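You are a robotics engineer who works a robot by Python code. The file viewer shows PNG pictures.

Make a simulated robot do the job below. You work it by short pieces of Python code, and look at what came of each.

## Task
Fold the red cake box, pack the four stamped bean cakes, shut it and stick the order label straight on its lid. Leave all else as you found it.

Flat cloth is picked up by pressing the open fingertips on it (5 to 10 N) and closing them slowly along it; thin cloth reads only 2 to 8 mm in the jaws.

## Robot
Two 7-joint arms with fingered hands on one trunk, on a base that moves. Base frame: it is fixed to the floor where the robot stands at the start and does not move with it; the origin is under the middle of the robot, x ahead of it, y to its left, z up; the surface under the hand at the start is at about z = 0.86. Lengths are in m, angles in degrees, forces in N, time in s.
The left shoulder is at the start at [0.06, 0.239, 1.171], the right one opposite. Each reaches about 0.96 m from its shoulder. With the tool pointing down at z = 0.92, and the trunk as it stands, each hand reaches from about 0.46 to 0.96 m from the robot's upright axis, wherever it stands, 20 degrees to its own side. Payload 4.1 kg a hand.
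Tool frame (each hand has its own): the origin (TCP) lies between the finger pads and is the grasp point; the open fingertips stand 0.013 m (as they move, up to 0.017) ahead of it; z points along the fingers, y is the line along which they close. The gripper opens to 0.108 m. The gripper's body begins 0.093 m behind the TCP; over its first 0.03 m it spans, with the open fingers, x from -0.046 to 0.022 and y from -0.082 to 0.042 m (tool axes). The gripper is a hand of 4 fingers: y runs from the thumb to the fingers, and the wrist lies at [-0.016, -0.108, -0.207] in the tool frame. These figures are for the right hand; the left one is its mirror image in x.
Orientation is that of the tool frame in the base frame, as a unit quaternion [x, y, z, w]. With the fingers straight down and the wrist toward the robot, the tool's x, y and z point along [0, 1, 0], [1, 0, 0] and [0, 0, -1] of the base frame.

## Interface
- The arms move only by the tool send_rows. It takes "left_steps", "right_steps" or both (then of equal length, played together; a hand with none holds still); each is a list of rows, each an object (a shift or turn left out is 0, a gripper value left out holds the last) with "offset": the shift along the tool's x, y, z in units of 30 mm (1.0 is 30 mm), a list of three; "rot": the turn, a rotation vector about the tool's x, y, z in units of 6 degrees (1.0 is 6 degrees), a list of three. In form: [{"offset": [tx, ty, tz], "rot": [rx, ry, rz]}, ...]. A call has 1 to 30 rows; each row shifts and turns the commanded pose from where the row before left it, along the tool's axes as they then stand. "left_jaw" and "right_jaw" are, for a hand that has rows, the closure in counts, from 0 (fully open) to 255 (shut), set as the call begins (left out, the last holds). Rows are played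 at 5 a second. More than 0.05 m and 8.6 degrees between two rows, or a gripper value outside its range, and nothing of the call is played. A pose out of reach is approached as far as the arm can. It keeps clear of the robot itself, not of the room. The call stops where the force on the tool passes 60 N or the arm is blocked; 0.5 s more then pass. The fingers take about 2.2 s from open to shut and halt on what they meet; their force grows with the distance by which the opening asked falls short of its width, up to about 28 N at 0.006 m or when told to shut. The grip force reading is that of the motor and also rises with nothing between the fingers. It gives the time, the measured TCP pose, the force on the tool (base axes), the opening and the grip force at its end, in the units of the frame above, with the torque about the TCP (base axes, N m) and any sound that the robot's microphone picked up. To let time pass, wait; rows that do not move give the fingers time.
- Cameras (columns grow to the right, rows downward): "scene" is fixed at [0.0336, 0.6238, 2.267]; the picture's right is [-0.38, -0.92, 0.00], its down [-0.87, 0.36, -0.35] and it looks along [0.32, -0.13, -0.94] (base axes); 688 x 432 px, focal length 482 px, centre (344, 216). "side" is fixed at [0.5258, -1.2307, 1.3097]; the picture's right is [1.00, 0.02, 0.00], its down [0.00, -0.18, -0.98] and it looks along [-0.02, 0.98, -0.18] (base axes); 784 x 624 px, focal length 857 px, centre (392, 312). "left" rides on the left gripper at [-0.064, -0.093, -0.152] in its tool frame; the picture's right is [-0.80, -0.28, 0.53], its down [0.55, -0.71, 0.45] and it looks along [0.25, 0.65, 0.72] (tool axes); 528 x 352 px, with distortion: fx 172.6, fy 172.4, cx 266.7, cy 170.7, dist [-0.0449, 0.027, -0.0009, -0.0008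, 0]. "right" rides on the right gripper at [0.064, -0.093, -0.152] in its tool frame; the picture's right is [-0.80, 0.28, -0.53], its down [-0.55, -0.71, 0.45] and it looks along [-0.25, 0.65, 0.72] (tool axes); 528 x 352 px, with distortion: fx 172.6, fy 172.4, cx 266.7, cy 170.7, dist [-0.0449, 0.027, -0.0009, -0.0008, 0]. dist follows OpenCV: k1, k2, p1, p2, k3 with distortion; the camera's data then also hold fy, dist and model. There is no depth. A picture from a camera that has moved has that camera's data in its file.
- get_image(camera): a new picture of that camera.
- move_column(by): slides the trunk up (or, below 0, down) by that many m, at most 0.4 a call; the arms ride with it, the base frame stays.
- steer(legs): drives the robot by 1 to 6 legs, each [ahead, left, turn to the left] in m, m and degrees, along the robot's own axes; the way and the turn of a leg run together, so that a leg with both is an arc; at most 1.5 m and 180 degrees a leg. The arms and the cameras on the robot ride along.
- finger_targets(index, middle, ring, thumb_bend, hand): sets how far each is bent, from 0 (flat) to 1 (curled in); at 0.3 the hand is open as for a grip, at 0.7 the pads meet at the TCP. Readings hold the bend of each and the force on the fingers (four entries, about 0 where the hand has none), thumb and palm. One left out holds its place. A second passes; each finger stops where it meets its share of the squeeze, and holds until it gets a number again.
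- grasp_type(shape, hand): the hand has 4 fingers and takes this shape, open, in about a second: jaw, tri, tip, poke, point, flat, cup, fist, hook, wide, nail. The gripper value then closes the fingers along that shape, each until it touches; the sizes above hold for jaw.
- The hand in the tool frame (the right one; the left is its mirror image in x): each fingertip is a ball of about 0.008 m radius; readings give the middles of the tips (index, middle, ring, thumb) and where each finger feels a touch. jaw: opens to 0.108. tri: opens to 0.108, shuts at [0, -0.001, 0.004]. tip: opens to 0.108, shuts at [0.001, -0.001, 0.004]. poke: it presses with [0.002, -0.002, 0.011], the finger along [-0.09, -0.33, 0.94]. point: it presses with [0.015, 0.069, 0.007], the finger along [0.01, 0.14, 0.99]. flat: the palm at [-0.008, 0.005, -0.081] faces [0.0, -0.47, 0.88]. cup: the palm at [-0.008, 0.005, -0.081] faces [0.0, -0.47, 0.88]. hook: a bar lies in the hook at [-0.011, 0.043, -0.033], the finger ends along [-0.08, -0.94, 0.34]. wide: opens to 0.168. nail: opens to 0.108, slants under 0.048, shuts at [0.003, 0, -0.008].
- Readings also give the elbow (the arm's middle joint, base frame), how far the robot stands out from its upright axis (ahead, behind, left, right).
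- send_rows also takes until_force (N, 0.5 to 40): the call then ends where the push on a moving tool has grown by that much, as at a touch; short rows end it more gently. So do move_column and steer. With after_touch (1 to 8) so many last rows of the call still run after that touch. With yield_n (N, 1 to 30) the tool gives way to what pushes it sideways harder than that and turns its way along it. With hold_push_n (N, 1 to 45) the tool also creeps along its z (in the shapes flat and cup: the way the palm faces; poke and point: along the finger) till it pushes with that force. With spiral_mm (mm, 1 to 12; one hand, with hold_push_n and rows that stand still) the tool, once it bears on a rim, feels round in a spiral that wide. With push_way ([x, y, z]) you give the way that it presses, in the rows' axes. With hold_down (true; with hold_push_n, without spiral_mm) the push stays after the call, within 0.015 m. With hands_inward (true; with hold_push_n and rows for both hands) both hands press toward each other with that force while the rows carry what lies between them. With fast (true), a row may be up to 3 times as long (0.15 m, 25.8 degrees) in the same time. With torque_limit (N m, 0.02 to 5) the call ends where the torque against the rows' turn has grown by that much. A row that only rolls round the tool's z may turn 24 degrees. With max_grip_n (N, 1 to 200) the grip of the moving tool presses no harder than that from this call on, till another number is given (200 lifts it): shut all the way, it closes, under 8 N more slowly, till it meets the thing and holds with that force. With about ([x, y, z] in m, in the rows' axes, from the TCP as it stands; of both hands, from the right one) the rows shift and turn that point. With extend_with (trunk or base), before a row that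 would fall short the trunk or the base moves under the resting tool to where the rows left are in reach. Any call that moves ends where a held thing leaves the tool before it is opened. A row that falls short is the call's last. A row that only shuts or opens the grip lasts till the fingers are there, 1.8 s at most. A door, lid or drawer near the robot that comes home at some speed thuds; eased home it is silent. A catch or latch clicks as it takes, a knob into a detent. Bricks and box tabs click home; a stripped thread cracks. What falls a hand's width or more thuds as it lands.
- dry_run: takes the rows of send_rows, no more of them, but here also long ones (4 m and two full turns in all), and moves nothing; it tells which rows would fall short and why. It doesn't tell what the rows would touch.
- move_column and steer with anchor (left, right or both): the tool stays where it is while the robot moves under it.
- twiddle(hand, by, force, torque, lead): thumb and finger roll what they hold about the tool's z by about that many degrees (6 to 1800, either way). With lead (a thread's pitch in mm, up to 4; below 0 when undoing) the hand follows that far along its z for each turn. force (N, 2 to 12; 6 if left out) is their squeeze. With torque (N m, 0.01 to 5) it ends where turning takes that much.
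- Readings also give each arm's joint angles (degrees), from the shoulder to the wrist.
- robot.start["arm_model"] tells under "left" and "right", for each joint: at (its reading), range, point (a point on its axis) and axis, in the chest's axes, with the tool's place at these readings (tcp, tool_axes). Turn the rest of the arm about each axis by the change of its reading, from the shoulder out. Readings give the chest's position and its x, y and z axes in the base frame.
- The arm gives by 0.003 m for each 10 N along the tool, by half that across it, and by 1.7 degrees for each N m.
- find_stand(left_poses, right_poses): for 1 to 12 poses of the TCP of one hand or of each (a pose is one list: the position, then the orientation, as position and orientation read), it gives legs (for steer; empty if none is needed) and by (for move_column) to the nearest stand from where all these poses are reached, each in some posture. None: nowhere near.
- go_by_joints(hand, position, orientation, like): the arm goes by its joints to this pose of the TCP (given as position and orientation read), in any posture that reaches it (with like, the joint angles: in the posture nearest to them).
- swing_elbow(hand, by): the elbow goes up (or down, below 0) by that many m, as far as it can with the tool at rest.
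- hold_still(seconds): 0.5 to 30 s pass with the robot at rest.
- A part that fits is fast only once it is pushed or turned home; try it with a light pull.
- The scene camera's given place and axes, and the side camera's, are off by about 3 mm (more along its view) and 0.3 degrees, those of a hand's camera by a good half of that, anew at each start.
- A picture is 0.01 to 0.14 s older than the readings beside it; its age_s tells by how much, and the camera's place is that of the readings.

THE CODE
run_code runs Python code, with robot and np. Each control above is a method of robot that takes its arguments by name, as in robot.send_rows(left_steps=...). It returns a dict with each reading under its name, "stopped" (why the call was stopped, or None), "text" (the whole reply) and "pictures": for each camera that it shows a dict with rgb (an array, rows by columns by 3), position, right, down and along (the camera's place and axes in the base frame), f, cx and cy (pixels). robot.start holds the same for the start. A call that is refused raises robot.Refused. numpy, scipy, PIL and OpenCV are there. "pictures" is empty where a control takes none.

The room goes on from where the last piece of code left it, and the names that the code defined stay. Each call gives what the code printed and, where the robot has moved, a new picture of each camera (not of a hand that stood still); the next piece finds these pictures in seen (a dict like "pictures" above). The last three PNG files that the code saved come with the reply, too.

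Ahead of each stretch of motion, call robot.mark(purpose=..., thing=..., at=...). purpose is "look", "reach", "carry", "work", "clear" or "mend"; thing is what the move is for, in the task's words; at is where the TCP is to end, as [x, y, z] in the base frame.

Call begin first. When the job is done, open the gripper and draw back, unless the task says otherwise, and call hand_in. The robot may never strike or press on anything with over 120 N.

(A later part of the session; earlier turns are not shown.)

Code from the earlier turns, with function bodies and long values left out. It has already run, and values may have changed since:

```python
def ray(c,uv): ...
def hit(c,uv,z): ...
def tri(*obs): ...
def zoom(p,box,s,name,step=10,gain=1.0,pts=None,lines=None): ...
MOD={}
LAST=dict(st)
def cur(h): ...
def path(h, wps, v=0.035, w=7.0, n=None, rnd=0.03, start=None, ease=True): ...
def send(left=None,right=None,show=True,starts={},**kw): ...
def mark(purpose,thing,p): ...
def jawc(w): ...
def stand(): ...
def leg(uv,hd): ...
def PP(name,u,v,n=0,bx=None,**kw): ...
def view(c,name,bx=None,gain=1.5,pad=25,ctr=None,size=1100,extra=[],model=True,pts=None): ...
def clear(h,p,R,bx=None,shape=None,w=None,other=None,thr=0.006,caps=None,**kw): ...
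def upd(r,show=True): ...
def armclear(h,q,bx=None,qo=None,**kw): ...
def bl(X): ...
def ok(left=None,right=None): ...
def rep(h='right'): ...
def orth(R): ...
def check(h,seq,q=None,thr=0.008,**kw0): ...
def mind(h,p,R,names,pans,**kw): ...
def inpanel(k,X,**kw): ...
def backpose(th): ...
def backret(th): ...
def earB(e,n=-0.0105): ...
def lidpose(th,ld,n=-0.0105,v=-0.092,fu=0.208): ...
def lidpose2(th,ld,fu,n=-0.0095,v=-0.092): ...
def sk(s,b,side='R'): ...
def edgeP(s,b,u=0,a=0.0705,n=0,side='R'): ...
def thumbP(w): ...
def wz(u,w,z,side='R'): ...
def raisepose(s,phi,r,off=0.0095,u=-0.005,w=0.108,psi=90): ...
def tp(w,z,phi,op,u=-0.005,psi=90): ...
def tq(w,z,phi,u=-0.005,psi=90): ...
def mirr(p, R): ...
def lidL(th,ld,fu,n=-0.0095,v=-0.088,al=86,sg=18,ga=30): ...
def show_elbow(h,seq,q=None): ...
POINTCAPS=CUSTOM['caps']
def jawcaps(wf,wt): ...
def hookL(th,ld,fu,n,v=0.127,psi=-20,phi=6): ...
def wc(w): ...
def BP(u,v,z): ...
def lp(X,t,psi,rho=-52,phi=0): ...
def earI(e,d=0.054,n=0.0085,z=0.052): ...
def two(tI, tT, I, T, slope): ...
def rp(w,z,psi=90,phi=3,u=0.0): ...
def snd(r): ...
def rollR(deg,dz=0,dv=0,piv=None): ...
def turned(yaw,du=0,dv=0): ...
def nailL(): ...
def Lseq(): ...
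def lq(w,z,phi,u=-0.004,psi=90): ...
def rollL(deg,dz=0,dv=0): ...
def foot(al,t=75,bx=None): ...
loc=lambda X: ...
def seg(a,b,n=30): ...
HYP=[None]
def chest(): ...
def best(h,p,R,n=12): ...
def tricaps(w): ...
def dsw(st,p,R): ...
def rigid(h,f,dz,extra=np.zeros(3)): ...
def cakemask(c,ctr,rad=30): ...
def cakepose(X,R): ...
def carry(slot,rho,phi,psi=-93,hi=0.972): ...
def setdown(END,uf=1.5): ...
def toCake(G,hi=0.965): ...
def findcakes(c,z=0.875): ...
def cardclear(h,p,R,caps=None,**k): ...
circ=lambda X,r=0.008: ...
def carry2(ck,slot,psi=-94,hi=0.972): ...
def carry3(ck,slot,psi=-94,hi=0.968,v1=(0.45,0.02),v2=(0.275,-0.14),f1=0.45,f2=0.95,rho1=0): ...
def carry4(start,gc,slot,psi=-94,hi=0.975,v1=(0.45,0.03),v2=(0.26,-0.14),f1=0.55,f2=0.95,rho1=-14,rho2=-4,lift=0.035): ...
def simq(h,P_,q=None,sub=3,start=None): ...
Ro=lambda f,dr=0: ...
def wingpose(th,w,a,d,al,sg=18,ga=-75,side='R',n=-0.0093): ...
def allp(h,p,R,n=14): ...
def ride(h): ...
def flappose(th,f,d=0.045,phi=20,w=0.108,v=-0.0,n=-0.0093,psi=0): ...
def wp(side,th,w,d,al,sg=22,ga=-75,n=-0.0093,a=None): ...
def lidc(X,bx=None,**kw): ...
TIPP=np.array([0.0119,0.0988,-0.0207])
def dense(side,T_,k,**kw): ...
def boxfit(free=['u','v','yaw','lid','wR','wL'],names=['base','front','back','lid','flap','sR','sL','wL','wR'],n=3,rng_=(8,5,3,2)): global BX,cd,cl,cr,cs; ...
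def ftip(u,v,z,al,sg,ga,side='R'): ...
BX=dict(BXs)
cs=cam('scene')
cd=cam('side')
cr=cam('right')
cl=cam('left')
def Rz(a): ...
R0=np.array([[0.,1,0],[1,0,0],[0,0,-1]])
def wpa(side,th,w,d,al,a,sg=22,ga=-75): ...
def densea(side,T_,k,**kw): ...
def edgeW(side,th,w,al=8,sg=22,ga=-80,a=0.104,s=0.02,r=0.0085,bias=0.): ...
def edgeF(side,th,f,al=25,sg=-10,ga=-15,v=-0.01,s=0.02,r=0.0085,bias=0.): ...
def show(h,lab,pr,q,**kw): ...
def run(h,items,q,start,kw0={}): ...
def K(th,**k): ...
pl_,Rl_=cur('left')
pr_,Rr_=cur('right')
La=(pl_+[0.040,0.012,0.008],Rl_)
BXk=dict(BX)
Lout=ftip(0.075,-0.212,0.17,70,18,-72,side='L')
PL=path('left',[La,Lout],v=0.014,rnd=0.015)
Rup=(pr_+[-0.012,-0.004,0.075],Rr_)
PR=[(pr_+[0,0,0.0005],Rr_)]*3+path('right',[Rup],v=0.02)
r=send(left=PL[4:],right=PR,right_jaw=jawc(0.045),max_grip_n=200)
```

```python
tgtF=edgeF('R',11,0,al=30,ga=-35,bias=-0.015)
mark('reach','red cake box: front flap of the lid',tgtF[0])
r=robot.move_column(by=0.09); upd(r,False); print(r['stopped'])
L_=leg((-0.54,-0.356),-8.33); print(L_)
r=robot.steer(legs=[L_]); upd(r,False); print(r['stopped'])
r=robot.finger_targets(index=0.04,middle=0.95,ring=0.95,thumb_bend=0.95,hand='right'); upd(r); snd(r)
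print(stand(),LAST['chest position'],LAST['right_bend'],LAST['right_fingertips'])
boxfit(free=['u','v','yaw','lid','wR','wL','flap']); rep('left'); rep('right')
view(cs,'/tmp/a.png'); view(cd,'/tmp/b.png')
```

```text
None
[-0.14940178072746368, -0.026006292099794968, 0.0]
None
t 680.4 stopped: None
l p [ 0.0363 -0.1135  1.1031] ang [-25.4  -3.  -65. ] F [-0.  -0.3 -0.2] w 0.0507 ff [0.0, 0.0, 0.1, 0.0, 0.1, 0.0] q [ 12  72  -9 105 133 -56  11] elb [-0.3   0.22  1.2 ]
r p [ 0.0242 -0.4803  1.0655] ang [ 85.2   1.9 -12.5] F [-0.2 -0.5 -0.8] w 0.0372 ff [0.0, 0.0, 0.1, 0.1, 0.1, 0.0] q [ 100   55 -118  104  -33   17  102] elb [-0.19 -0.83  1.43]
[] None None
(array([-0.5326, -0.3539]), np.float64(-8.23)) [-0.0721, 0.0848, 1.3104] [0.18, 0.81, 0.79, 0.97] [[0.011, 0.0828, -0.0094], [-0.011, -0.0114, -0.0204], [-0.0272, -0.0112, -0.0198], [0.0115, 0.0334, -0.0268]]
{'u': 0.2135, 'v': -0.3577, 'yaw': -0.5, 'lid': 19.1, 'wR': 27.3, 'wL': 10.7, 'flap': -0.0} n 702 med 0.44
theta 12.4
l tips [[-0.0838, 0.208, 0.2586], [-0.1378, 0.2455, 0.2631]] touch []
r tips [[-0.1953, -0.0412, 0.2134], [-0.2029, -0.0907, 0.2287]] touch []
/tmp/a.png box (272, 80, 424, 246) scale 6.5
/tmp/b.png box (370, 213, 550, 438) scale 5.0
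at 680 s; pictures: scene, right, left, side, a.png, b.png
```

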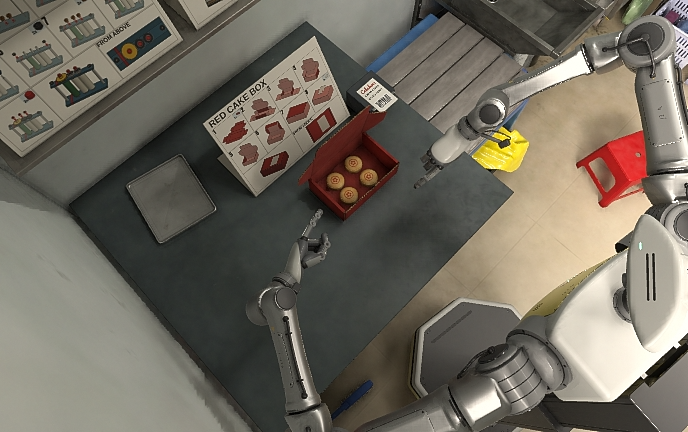

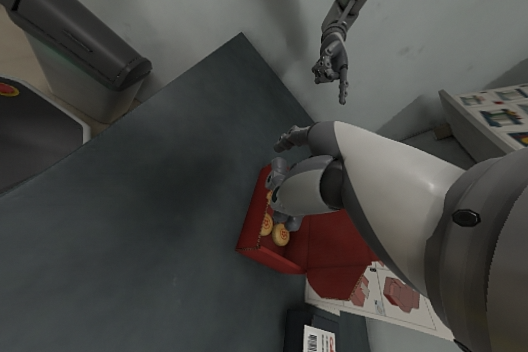

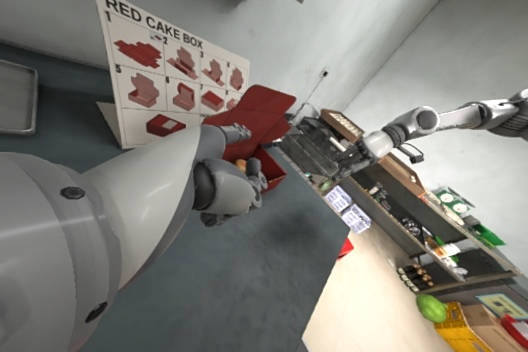

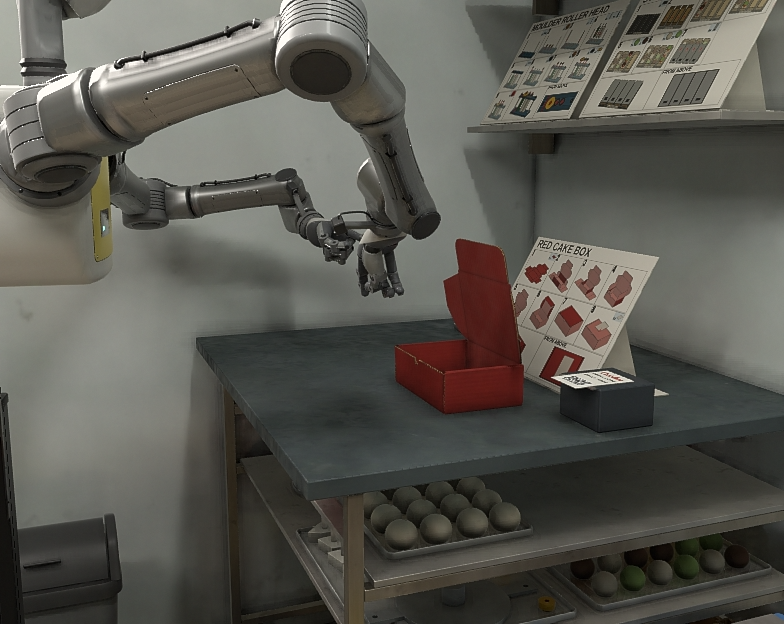

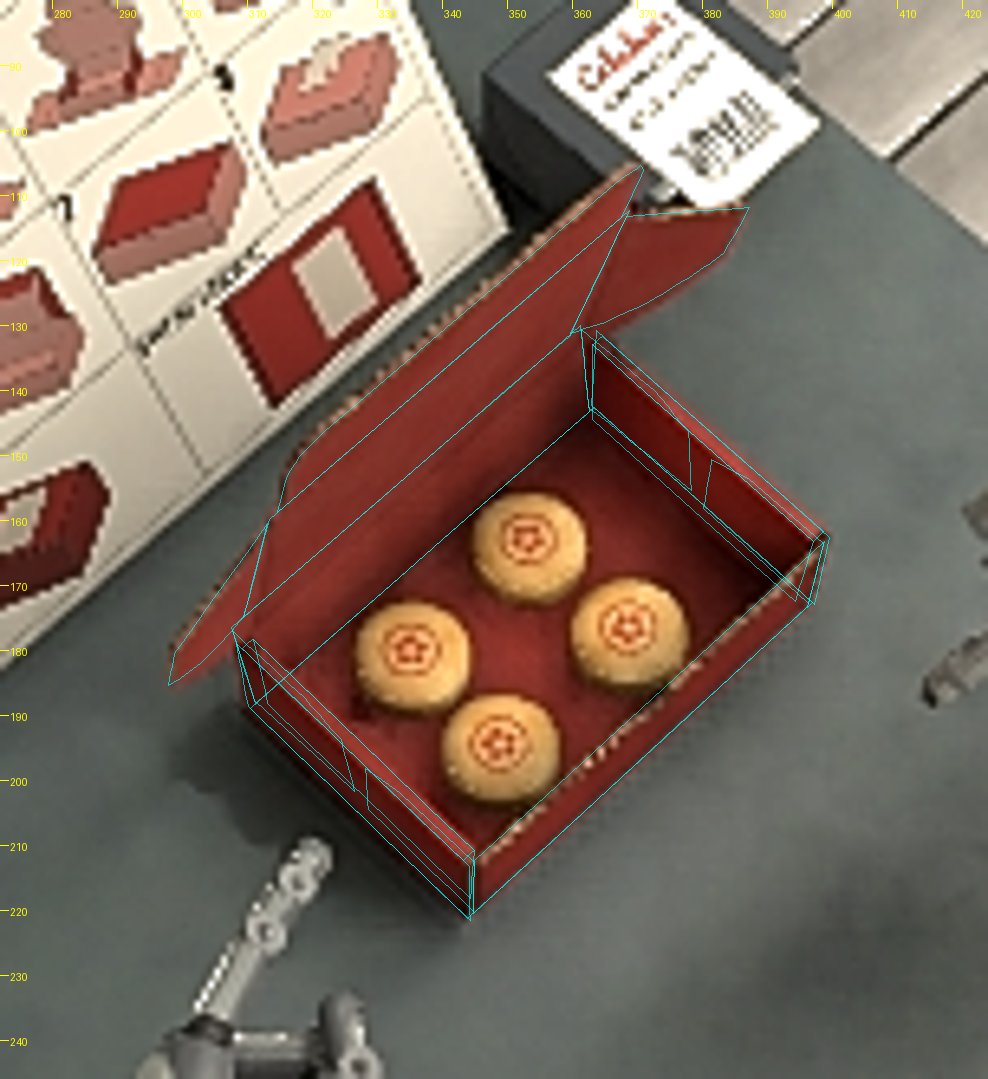

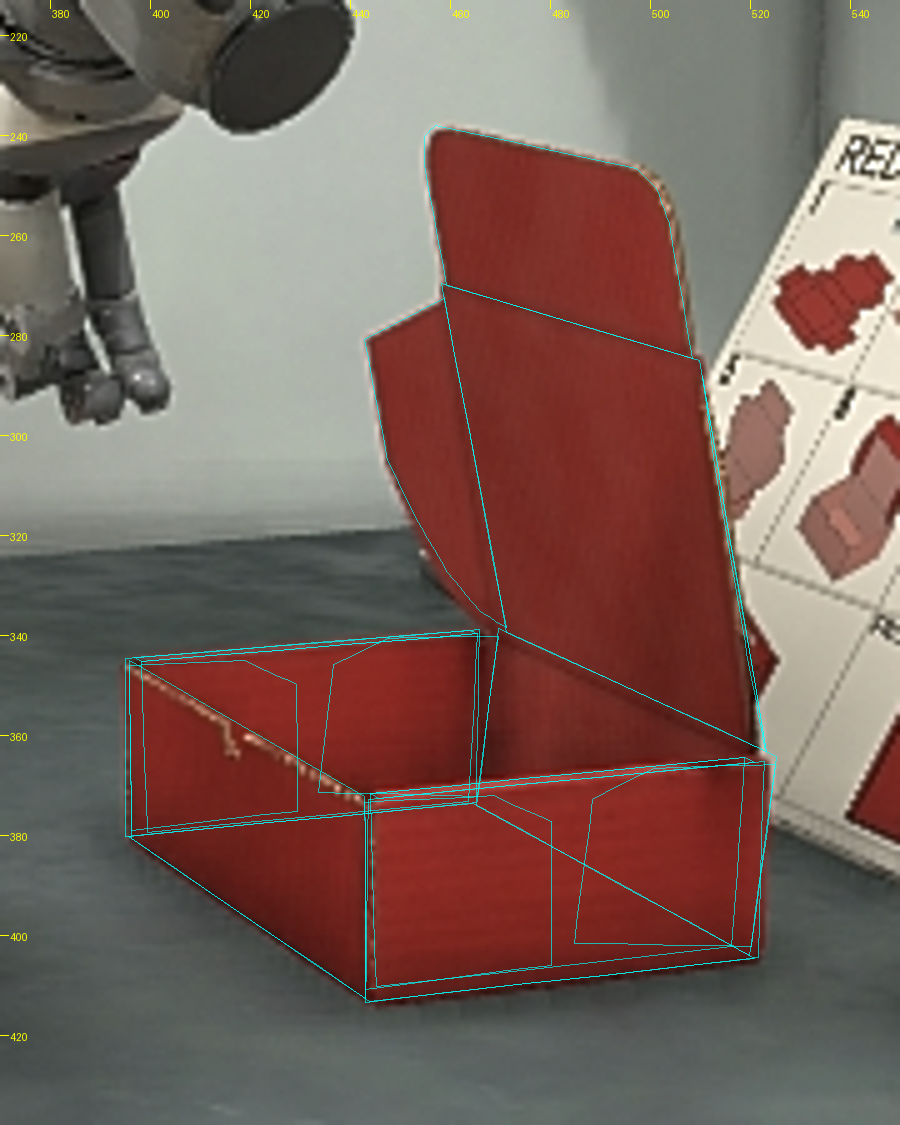

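```python
BX['flap']=0
TH0=BX['lid']+BX['back']-90; print(TH0)
FT=[(TH0,0,-8,0),(TH0+2,12,-12,0.002),(TH0+2,28,-17,0.004),(TH0+1,50,-20,0.005),(TH0,75,-20,0.005),(TH0,100,-22,0.005)]
def eF(t,**k): return edgeF('R',t[0],t[1],al=28,sg=t[2],ga=-30,v=0.0,s=0.022,bias=t[3],**k)
st1=ftip(-0.05,-0.02,0.315,40,0,-28)
st2=eF((TH0,0,-8,-0.014))
PR=path('right',[st1,st2],v=0.03,w=7,rnd=0.04)
Lw=edgeW('L',TH0,10.7,bias=-0.022)
PL=path('left',[Lw],n=len(PR))
print(len(PR),ok(left=PL,right=PR))
for h,P_ in (('right',PR),('left',PL)):
    o=simq(h,P_)
    for i in range(0,len(P_),2):
        print(h,i,o[i][0].round(0).astype(int),'%.3f'%o[i][1],o[i][2][3].round(2),clear(h,*P_[i],caps=POINTCAPS,thr=0.015,other=(PL if h=='right' else PR)[i]))
q=run('right',[(str(t[:2]),eF(t),K(t[0],flap=t[1])) for t in FT],simq('right',PR)[-1][0],PR[-1])
```

```text
12.381682289952266
16 True
right 0 [  97   55 -116  103  -31   17  102] 0.000 [-0.19 -0.83  1.42] | other i3-i3 232
right 2 [  89   56 -108  103  -26   12  102] 0.000 [-0.19 -0.85  1.38] | other i3-i3 210
right 4 [ 79  56 -99 104 -21   7 103] 0.000 [-0.2  -0.87  1.33] | other i3-i3 197
right 6 [ 69  55 -88 104 -18   0 105] 0.000 [-0.21 -0.87  1.28] | other i3-i3 194
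right 8 [ 59  51 -78 105 -18  -7 107] 0.000 [-0.22 -0.87  1.22] | other i3-i3 197
right 10 [ 50  44 -69 104 -19 -14 111] 0.000 [-0.23 -0.84  1.15] | other t2-t3 191
right 12 [ 47  35 -62  96 -23 -17 110] 0.000 [-0.23 -0.8   1.11] | other t2-t3 154
right 14 [ 44  22 -54  83 -31 -15 108] 0.000 [-0.22 -0.72  1.07] | other t2-t3 120
left 0 [ 13  71 -10 105 131 -54  12] 0.000 [-0.29  0.21  1.2 ] | other i3-m1 289
left 2 [ 13  72 -14 108 126 -42  20] 0.000 [-0.29  0.21  1.2 ] | other i3-m1 284
left 4 [ 16  73 -22 112 117 -29  31] 0.000 [-0.28  0.22  1.21] | other t2-m1 279
left 6 [ 25  78 -41 116  95 -10  57] 0.000 [-0.26  0.21  1.24] | other t2-i2 256
left 8 [ 15  64 -29 115  54 -20  89] 0.000 [-0.28  0.19  1.14] | other t2-i3 231
left 10 [ 14  51 -23 114  37 -31  98] 0.000 [-0.28  0.14  1.08] | other t2-i3 207
left 12 [ 14  40 -21 111  24 -40 104] 0.000 [-0.27  0.09  1.03] | other t2-i3 170
left 14 [ 16  30 -20 107  11 -46 109] 0.000 [-0.27  0.03  1.  ] | other t2-i3 133
(12.381682289952266, 0) minmargin 40  [ 42  17 -49  77 -35 -11 107] elb [-0.22 -0.69  1.05] arm: table 125 box 96(sR)  | i2-flap -0, i3-flap 3, 
(14.381682289952266, 12) minmargin 34  [ 35  11 -40  77 -43  -5 103] elb [-0.26 -0.66  1.01] arm: table 102 box 93(sR)  | i2-flap -2, i3-flap 1, 
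(14.381682289952266, 28) minmargin 23  [ 27   0 -28  74 -49   6  93] elb [-0.3  -0.6   0.98] arm: table 73 box 91(front)  | i2-flap -4, i3-flap -0, 
(13.381682289952266, 50) minmargin 17  [ 23  -6 -21  71 -50  15  83] elb [-0.32 -0.56  0.97] arm: table 47 box 96(front)  | i2-flap -5, i3-flap -1, 
(12.381682289952266, 75) minmargin 15  [ 22  -8 -18  68 -49  19  79] elb [-0.33 -0.55  0.97] arm: table 23 box 96(front)  | i2-flap -5, i3-flap -2, 
(12.381682289952266, 100) minmargin 10  [ 23 -13 -12  59 -45  27  69] elb [-0.32 -0.52  0.98] arm: table -6 box 79(sR)  | i2-flap -4, i3-flap -3,
at 680 s; pictures: scene, side
```

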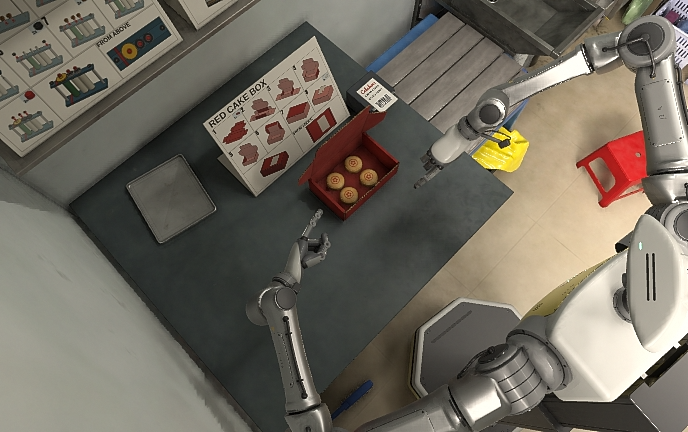

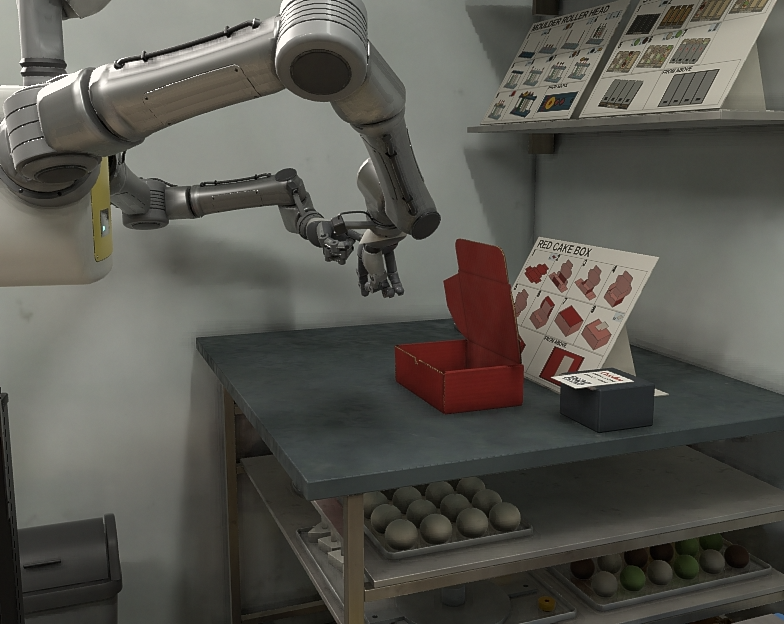

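```python
mark('reach','red cake box: top edge of the front flap',PR[-1][0])
r=send(left=PL,right=PR); snd(r)
print(LAST['right_bend'],LAST['right_fingertips'][0],LAST['left_fingertips'][0])
print('err',cur('right')[0]-PR[-1][0],cur('left')[0]-PL[-1][0])
boxfit(free=['u','v','yaw','lid','wR','wL','flap']); rep('left'); rep('right')
view(cs,'/tmp/a.png'); view(cd,'/tmp/b.png'); view(cr,'/tmp/c.png')
```

```text
t 684.1 stopped: None
  > left joints allow a turn about the tool's z of: [360.0, -110.0]
  > right joints allow a turn about the tool's z of: [170.0, -310.0]
l p [ 0.2147 -0.2284  1.0256] ang [ 56.5 -23.6 -65.6] F [ 0.1 -0.3 -0.6] w 0.0505 ff [0.0, 0.0, 0.0, 0.0, 0.0, 0.0] q [ 16  28 -19 107   8 -48 111] elb [-0.27  0.02  0.99]
r p [ 0.2117 -0.3439  1.0844] ang [32.3 52.5 29.8] F [ 0.5 -0.1  0.2] w 0.0495 ff [0.1, 0.1, 0.1, 0.1, 0.0, 0.1] q [ 42  19 -51  81 -31 -14 105] elb [-0.22 -0.7   1.06]
[] None None
[0.05, 0.94, 0.95, 1.0] [0.0127, 0.0991, -0.0209] [-0.0117, 0.1004, -0.0205]
err [-0.0018 -0.0022 -0.0036] [-0.0017  0.0007 -0.0001]
{'u': 0.2124, 'v': -0.3565, 'yaw': -0.4, 'lid': 18.6, 'wR': 28.3, 'wL': 11.1, 'flap': 1.1} n 552 med 0.47
theta 11.9
l tips [[0.0766, 0.1988, 0.1658], [0.0195, 0.1688, 0.1793]] touch []
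r tips [[0.0547, 0.0074, 0.3083], [0.0053, 0.0024, 0.2671]] touch []
/tmp/a.png box (272, 80, 424, 247) scale 6.5
/tmp/b.png box (369, 212, 549, 438) scale 5.0
/tmp/c.png box (57, 122, 528, 352) scale 2.5
at 684 s; pictures: scene, right, left, side, a.png, b.png, c.png
```

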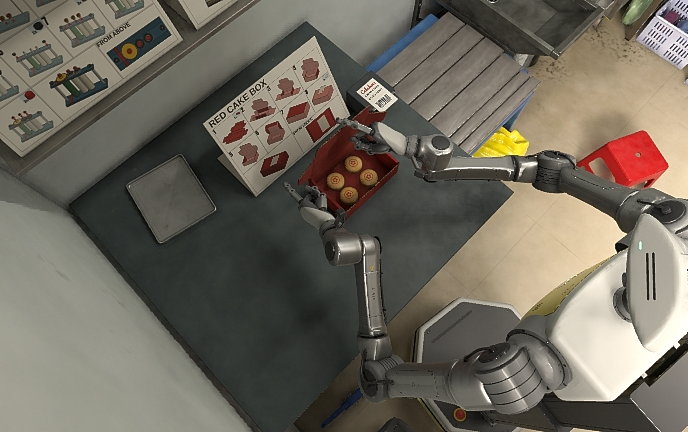

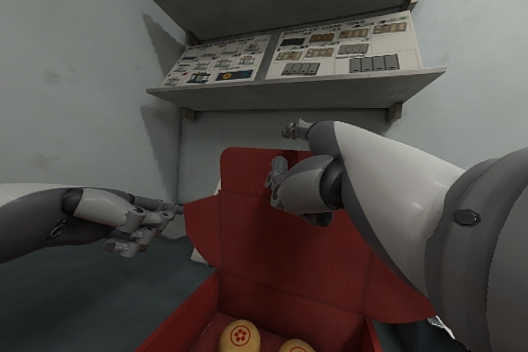

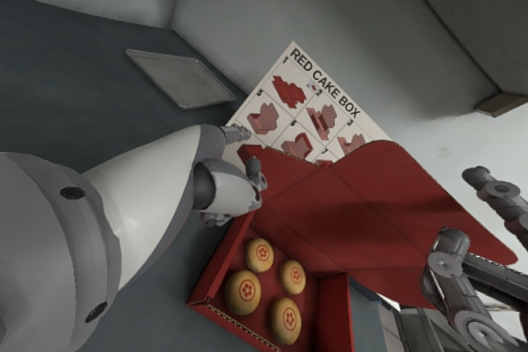

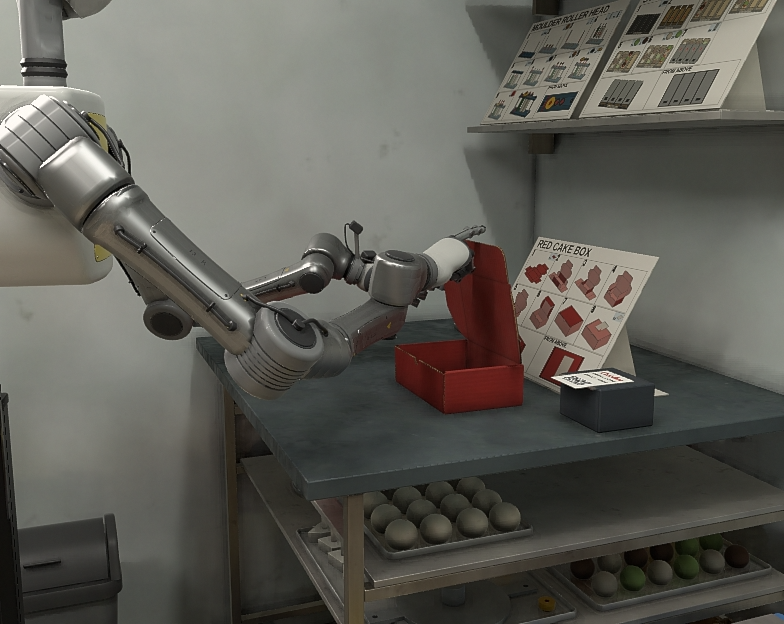

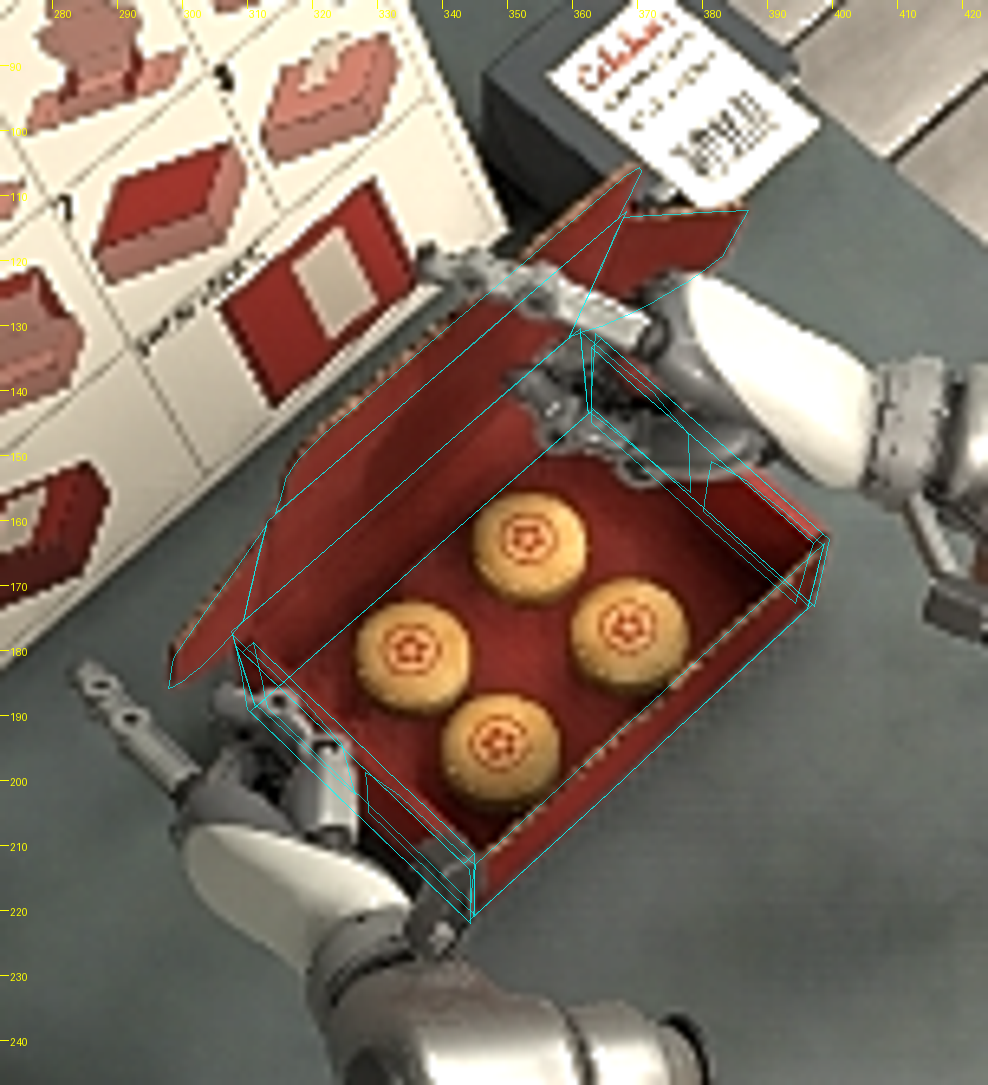

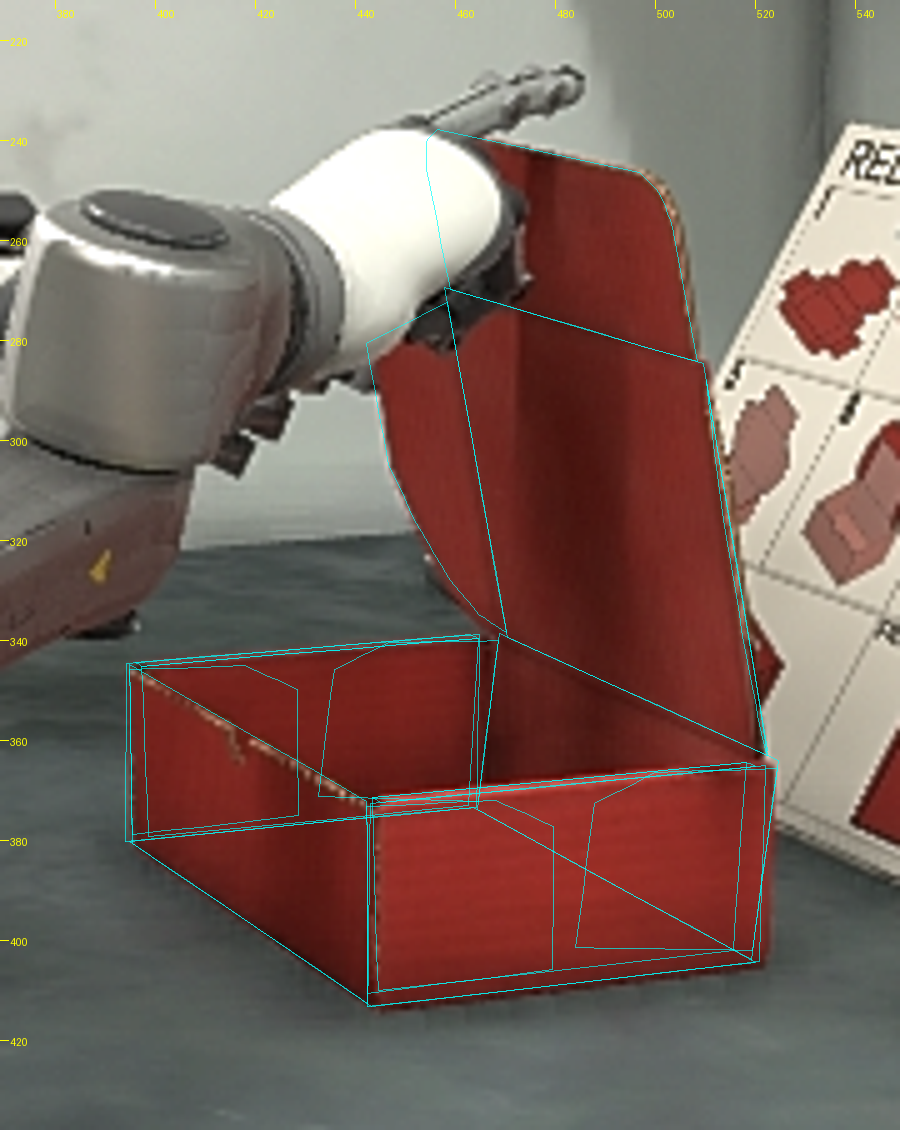

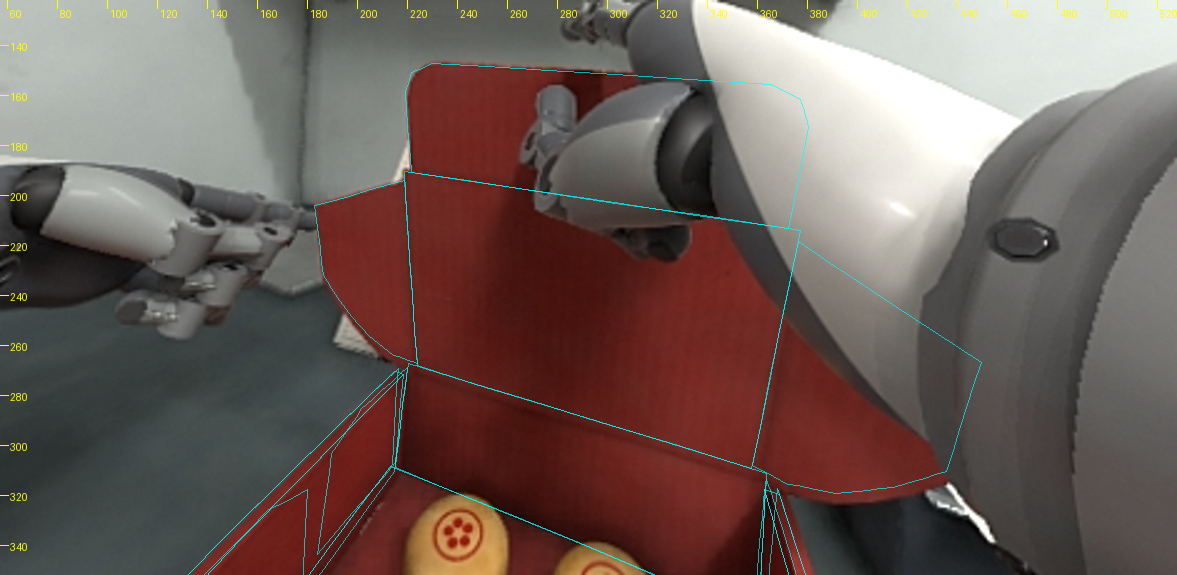

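```python
zoom(cr,(330,270,450,352),9,'/tmp/a.png',gain=2.6)
zoom(cr,(170,180,270,330),7,'/tmp/b.png',gain=2.6)
zoom(cl,(180,150,400,352),5,'/tmp/c.png',gain=2.0)
```

```text
at 684 s; pictures: a.png, b.png, c.png
```

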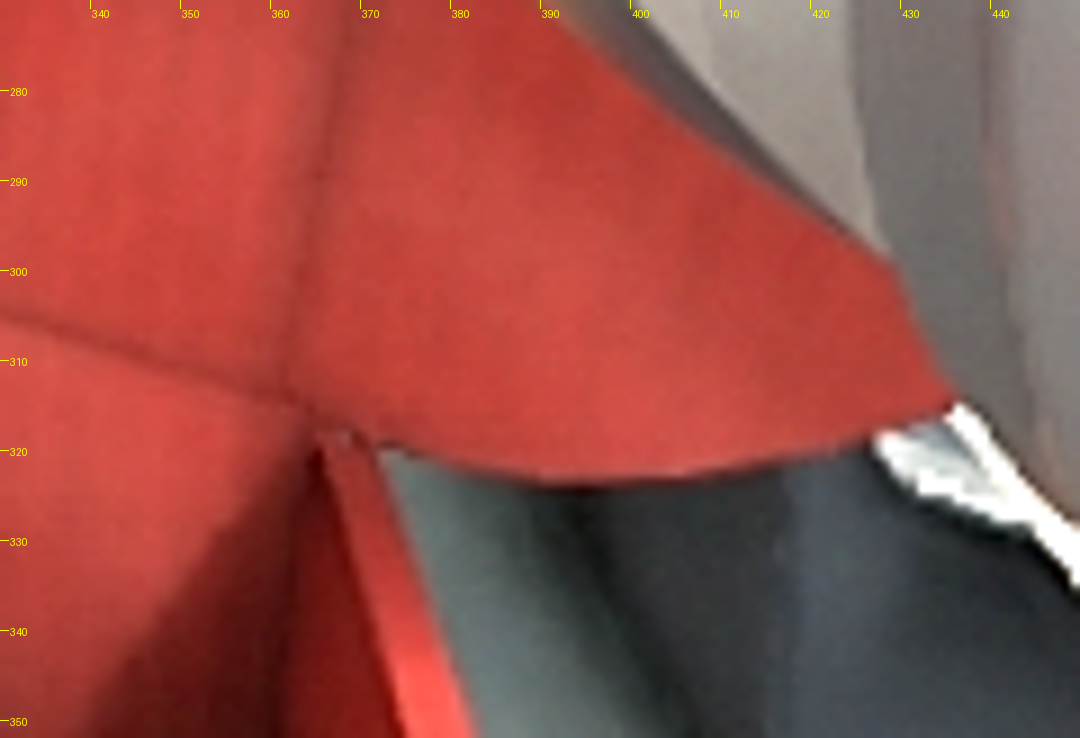

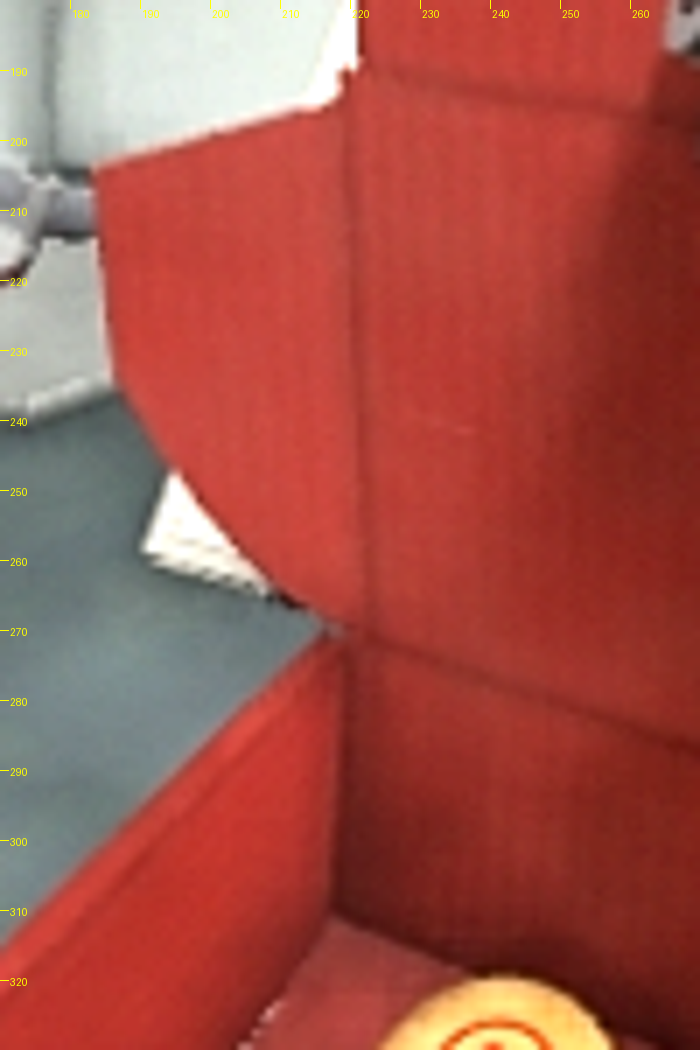

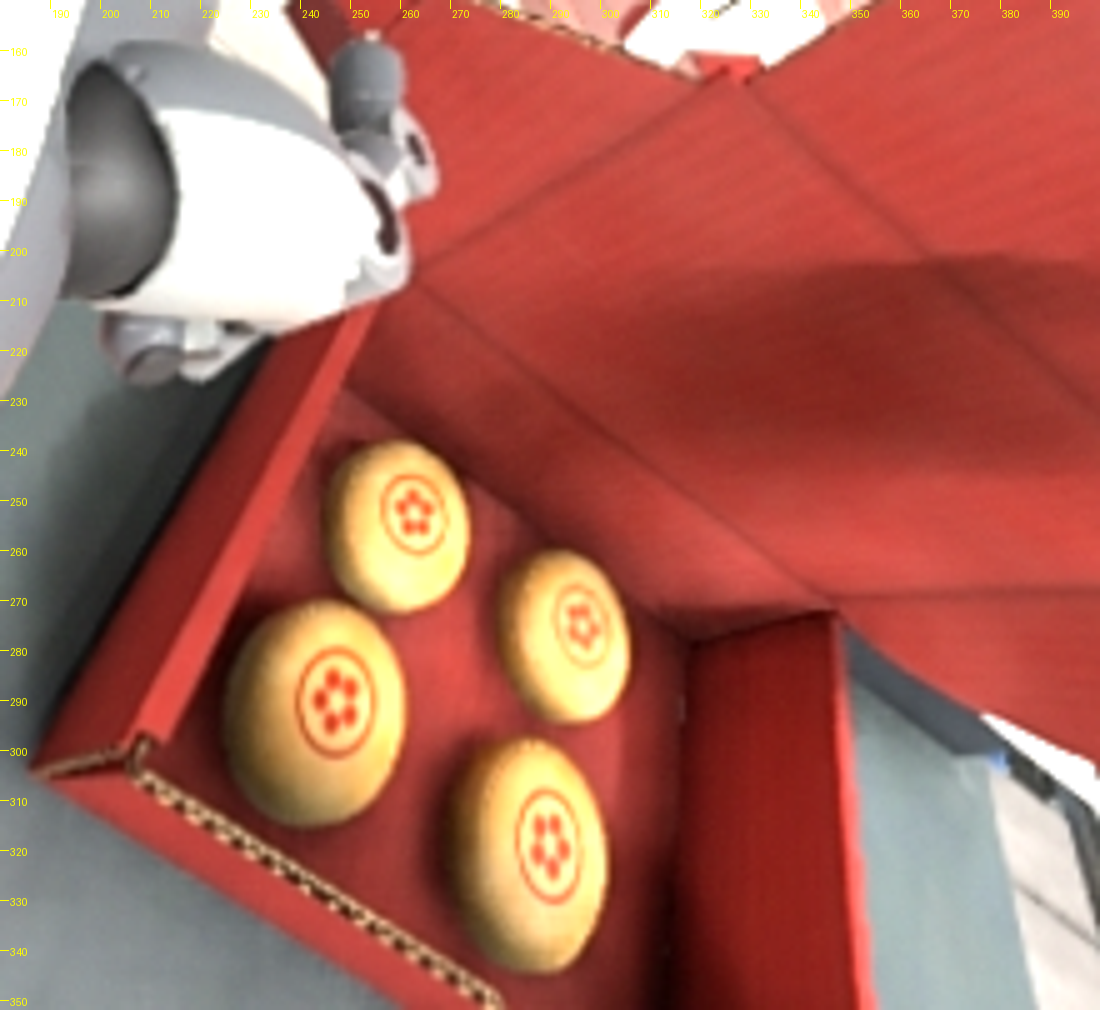

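```python
def show3(nm,*obs):
    X,e=tri(*obs); print(nm,bl(X).round(4),np.round(e,4)); return X
HR=show3('hingeR',(cr,(361.3,314.3)),(cl,(343.5,269.5)))
HL=show3('hingeL',(cr,(222.3,270.5)),(cl,(261,205)))
TL=show3('topL',(cr,(219.5,190)),(cl,(327,165.5)))
WR=show3('wall top back inner R',(cr,(365,318)),(cl,(346.5,272.5)))
print('model',bl(PP('lid',.151,-.108,.001)),bl(PP('lid',.151,.108,.001)),bl(PP('lid',.3,.108,.001)))
print('lid len',np.linalg.norm(TL-HL),'width',np.linalg.norm(HR-HL),'theta',np.degrees(np.arctan2(-(bl(TL)-bl(HL))[0],(TL-HL)[2])))
print('floor corners',bl(hit(cr,(217.5,310.5),0.8628)),bl(hit(cl,(318,278.5),0.8628)))
zt=WR[2]
print('front',bl(hit(cl,(212.5,298.5),zt)),bl(hit(cl,(206,305),zt)),bl(hit(cl,(279,349),zt)),bl(hit(cl,(185.5,304),0.860)))
# wing outline, right wing, in its plane
ah=(TL-HL)/np.linalg.norm(TL-HL); vh=(HL-HR)/np.linalg.norm(HL-HR); nh=np.cross(vh,ah); nh*=-np.sign(nh[0])
w_=np.radians(BX['wR']); dh=-vh*np.cos(w_)+nh*np.sin(w_); nn=np.cross(ah,dh)
for uv in [(372,319.3),(380,321.8),(390,323.7),(400,323.7),(410,322.5),(420,320.5),(430,317)]:
    d=ray(cr,uv); X=cr['position']+d*((HR-cr['position'])@nn)/(d@nn); print(uv,'a %.4f d %.4f'%((X-HR)@ah,(X-HR)@dh))
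```

```text
hingeR [ 0.0832 -0.1123  0.0689] [0.0012 0.0012]
hingeL [0.0779 0.1069 0.0744] [0.0004 0.0004]
topL [0.0519 0.105  0.2212] [0.0001 0.0001]
wall top back inner R [ 0.0775 -0.1155  0.0717] [0.0002 0.0002]
model [ 0.0842 -0.108   0.0738] [0.0842 0.108  0.0738] [0.0536 0.108  0.2196]
lid len 0.14911026544916528 width 0.21928014656987627 theta 10.016074957688762
floor corners [0.0748 0.1093 0.0012] [ 0.0757 -0.1113  0.0012]
front [-0.0719  0.1106  0.0717] [-0.0796  0.1139  0.0717] [-0.0777  0.0115  0.0717] [-0.0758  0.1181 -0.0016]
(372, 319.3) a 0.0059 d 0.0122
(380, 321.8) a 0.0105 d 0.0203
(390, 323.7) a 0.0177 d 0.0294
(400, 323.7) a 0.0268 d 0.0374
(410, 322.5) a 0.0367 d 0.0444
(420, 320.5) a 0.0469 d 0.0507
(430, 317) a 0.0581 d 0.0562
at 684 s; pictures: none, as the robot has not moved
```

```python
BX.update(back=87.5,lid=13,flap=0)
boxfit(free=['u','v','yaw','lid','wR','wL'])
TH0=BX['lid']+BX['back']-90
FT=[(TH0,0,-8,0),(TH0+2,12,-11,0.002),(TH0+2,28,-13,0.004),(TH0+1,50,-14,0.005),(TH0,75,-12,0.005),(TH0,100,-8,0.002)]
q=run('right',[(str(np.round(t[:2])),eF(t),K(t[0],flap=t[1])) for t in FT],np.array(LAST['right_joint angles']),cur('right'))
def interp(T_,k):
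    T_=np.array(T_,float); return [T_[i]*(1-f)+T_[i+1]*f for i in range(len(T_)-1) for f in np.arange(1,k+1)/k]
PR=path('right',[eF(FT[0])],n=2,ease=False)+[eF(t) for t in interp(FT,3)]
print(len(PR),ok(right=PR))
for t in FT: print(clear('right',*eF(t),caps=POINTCAPS,thr=0.0,**K(t[0],flap=t[1])), '//', clear('left',*cur('left'),caps=POINTCAPS,thr=0.02,other=eF(t),**K(t[0]+8,flap=t[1])))
```

```text
{'u': 0.2126, 'v': -0.3574, 'yaw': -0.2, 'lid': 13.1, 'wR': 25.6, 'wL': 8.2} n 530 med 0.42
theta 10.6
[11.  0.] minmargin 39  [ 42  16 -49  78 -33 -12 104] elb [-0.22 -0.69  1.05] arm: table 124 box 98(sR)  | i2-flap -0, i3-flap 3, 
[13. 12.] minmargin 35  [ 36  12 -43  79 -39  -8 101] elb [-0.25 -0.67  1.02] arm: table 105 box 98(sR)  | i2-flap -2, i3-flap 1, 
[13. 28.] minmargin 32  [ 31   9 -38  78 -43  -3  98] elb [-0.28 -0.65  1.  ] arm: table 90 box 101(front)  | i2-flap -4, i3-flap -0, 
[12. 50.] minmargin 28  [ 27   5 -34  78 -46   1  94] elb [-0.3  -0.63  0.98] arm: table 68 box 107(front)  | i2-flap -5, i3-flap -1, 
[11. 75.] minmargin 28  [ 25   5 -35  77 -46   1  94] elb [-0.31 -0.63  0.97] arm: table 50 box 113(front)  | i2-flap -4, i3-flap -2, 
[ 11. 100.] minmargin 31  [ 26   8 -39  76 -45  -2  97] elb [-0.31 -0.65  0.98] arm: table 40 box 113(sR)  | i2-flap -3, i3-flap -5, 
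17 True
i2-flap -0, | other t2-t3 108 // m1-wL 17, m2-wL 18, t3-wL 7, | other t2-i3 121
i2-flap -2, | other t2-t3 96 // m1-wL 14, m2-wL 15, t2-wL 18, t3-wL 3, | other t2-i3 116
i2-flap -4, i3-flap -0, | other t2-t3 87 // m1-wL 14, m2-wL 15, t2-wL 18, t3-wL 3, | other t2-i3 114
i2-flap -5, i3-flap -1, | other t2-t3 78 // m1-wL 15, m2-wL 16, t3-wL 5, | other t1-i3 112
i2-flap -4, i3-flap -2, | other t2-t3 75 // m1-wL 17, m2-wL 18, t3-wL 7, | other t1-i3 116
i2-flap -3, i3-flap -5, | other t3-t3 76 // m1-wL 17, m2-wL 18, t3-wL 7, | other m2-i3 124
at 684 s; pictures: scene, side
```

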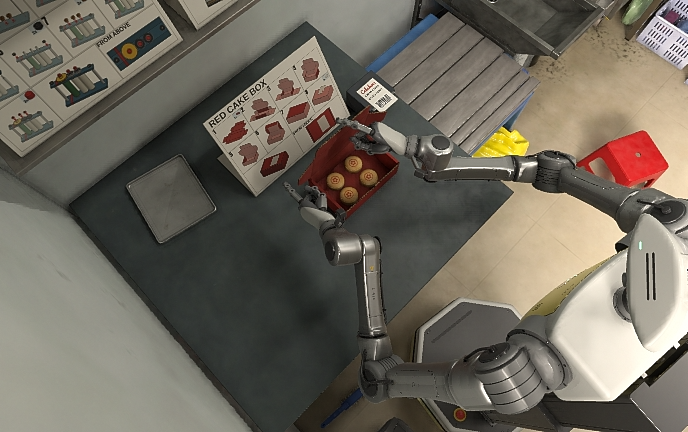

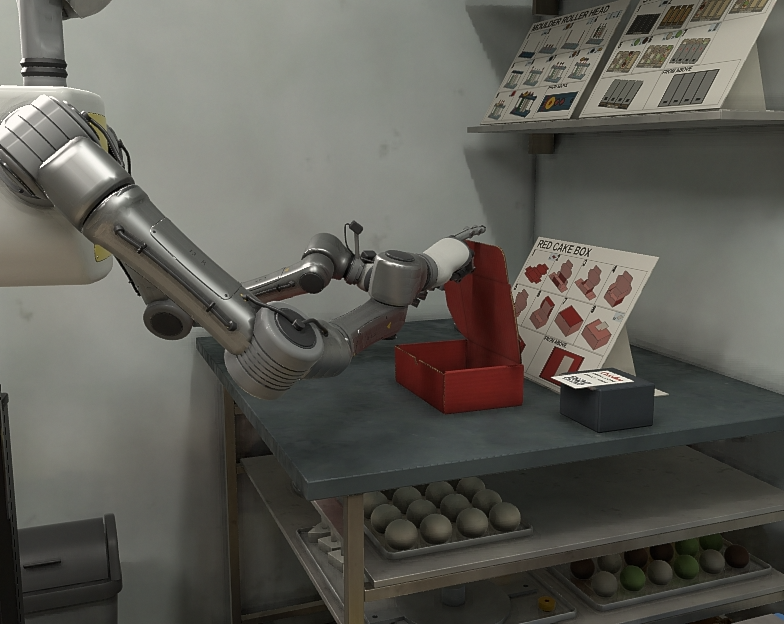

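```python
def eF(t,s=0.025): return edgeF('R',t[0],t[1],al=28,sg=t[2],ga=-30,v=0.0,s=s,bias=t[3])
FT=[(TH0+0.5,0,-6,0.005),(TH0+3,12,-9,0.006),(TH0+3,28,-13,0.006),(TH0+2,50,-14,0.006)]
for t in FT: print(clear('right',*eF(t),caps=POINTCAPS,thr=0.008,**K(t[0],flap=t[1])))
PR=path('right',[eF(FT[0])],n=3,ease=False)+[eF(t) for t in interp(FT,3)]
mark('work','red cake box: fold the front flap over',PR[-1][0])
r=send(right=PR); snd(r)
print(LAST['right_bend'],LAST['right_fingertips'][0])
BX.update(flap=42,lid=17)
boxfit(free=['u','v','yaw','lid','wR','wL','flap']); rep('right')
view(cs,'/tmp/a.png'); view(cd,'/tmp/b.png'); view(cl,'/tmp/c.png')
```

```text
i1-flap 6, i2-flap -5, i3-flap 1, | other t2-t3 105
i1-flap 6, i2-flap -5, i3-flap 1, | other t2-t3 94
i1-flap 6, i2-flap -5, i3-flap 1, | other t2-t3 84
i1-flap 6, i2-flap -5, i3-flap 0, | other t2-t3 76
t 687.0 stopped: None
  > right joints allow a turn about the tool's z of: [80.0, -290.0]
l p [ 0.214  -0.2277  1.0265] ang [ 56.5 -23.6 -65.8] F [-0.6  0.2  0.1] w 0.0505 ff [0.0, 0.0, 0.0, 0.0, 0.1, 0.0] q [ 16  28 -19 107   8 -48 111] elb [-0.27  0.02  0.99]
r p [ 0.1695 -0.3321  1.0422] ang [36.5 61.  27.5] F [-4.3  2.3 13.2] w 0.0537 ff [13.0, 0.0, 0.0, 0.1, 0.0, 0.0] q [ 26   4 -33  78 -49   2  94] elb [-0.31 -0.62  0.98]
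[] None None
[0.0, 0.94, 0.95, 1.0] [0.0141, 0.1039, -0.0264]
{'u': 0.2121, 'v': -0.3567, 'yaw': -0.5, 'lid': 23.3, 'wR': 25.9, 'wL': 8.6, 'flap': 5.6} n 598 med 0.45
theta 20.8
r tips [[0.0003, 0.0124, 0.2791], [-0.0425, 0.0121, 0.2249]] touch [[0.0025, 0.0124, 0.2755], None, None, None]
/tmp/a.png box (275, 92, 424, 247) scale 7.0
/tmp/b.png box (369, 219, 546, 438) scale 5.0
/tmp/c.png box (159, 132, 528, 352) scale 3.0
at 687 s; pictures: scene, right, side, a.png, b.png, c.png
```

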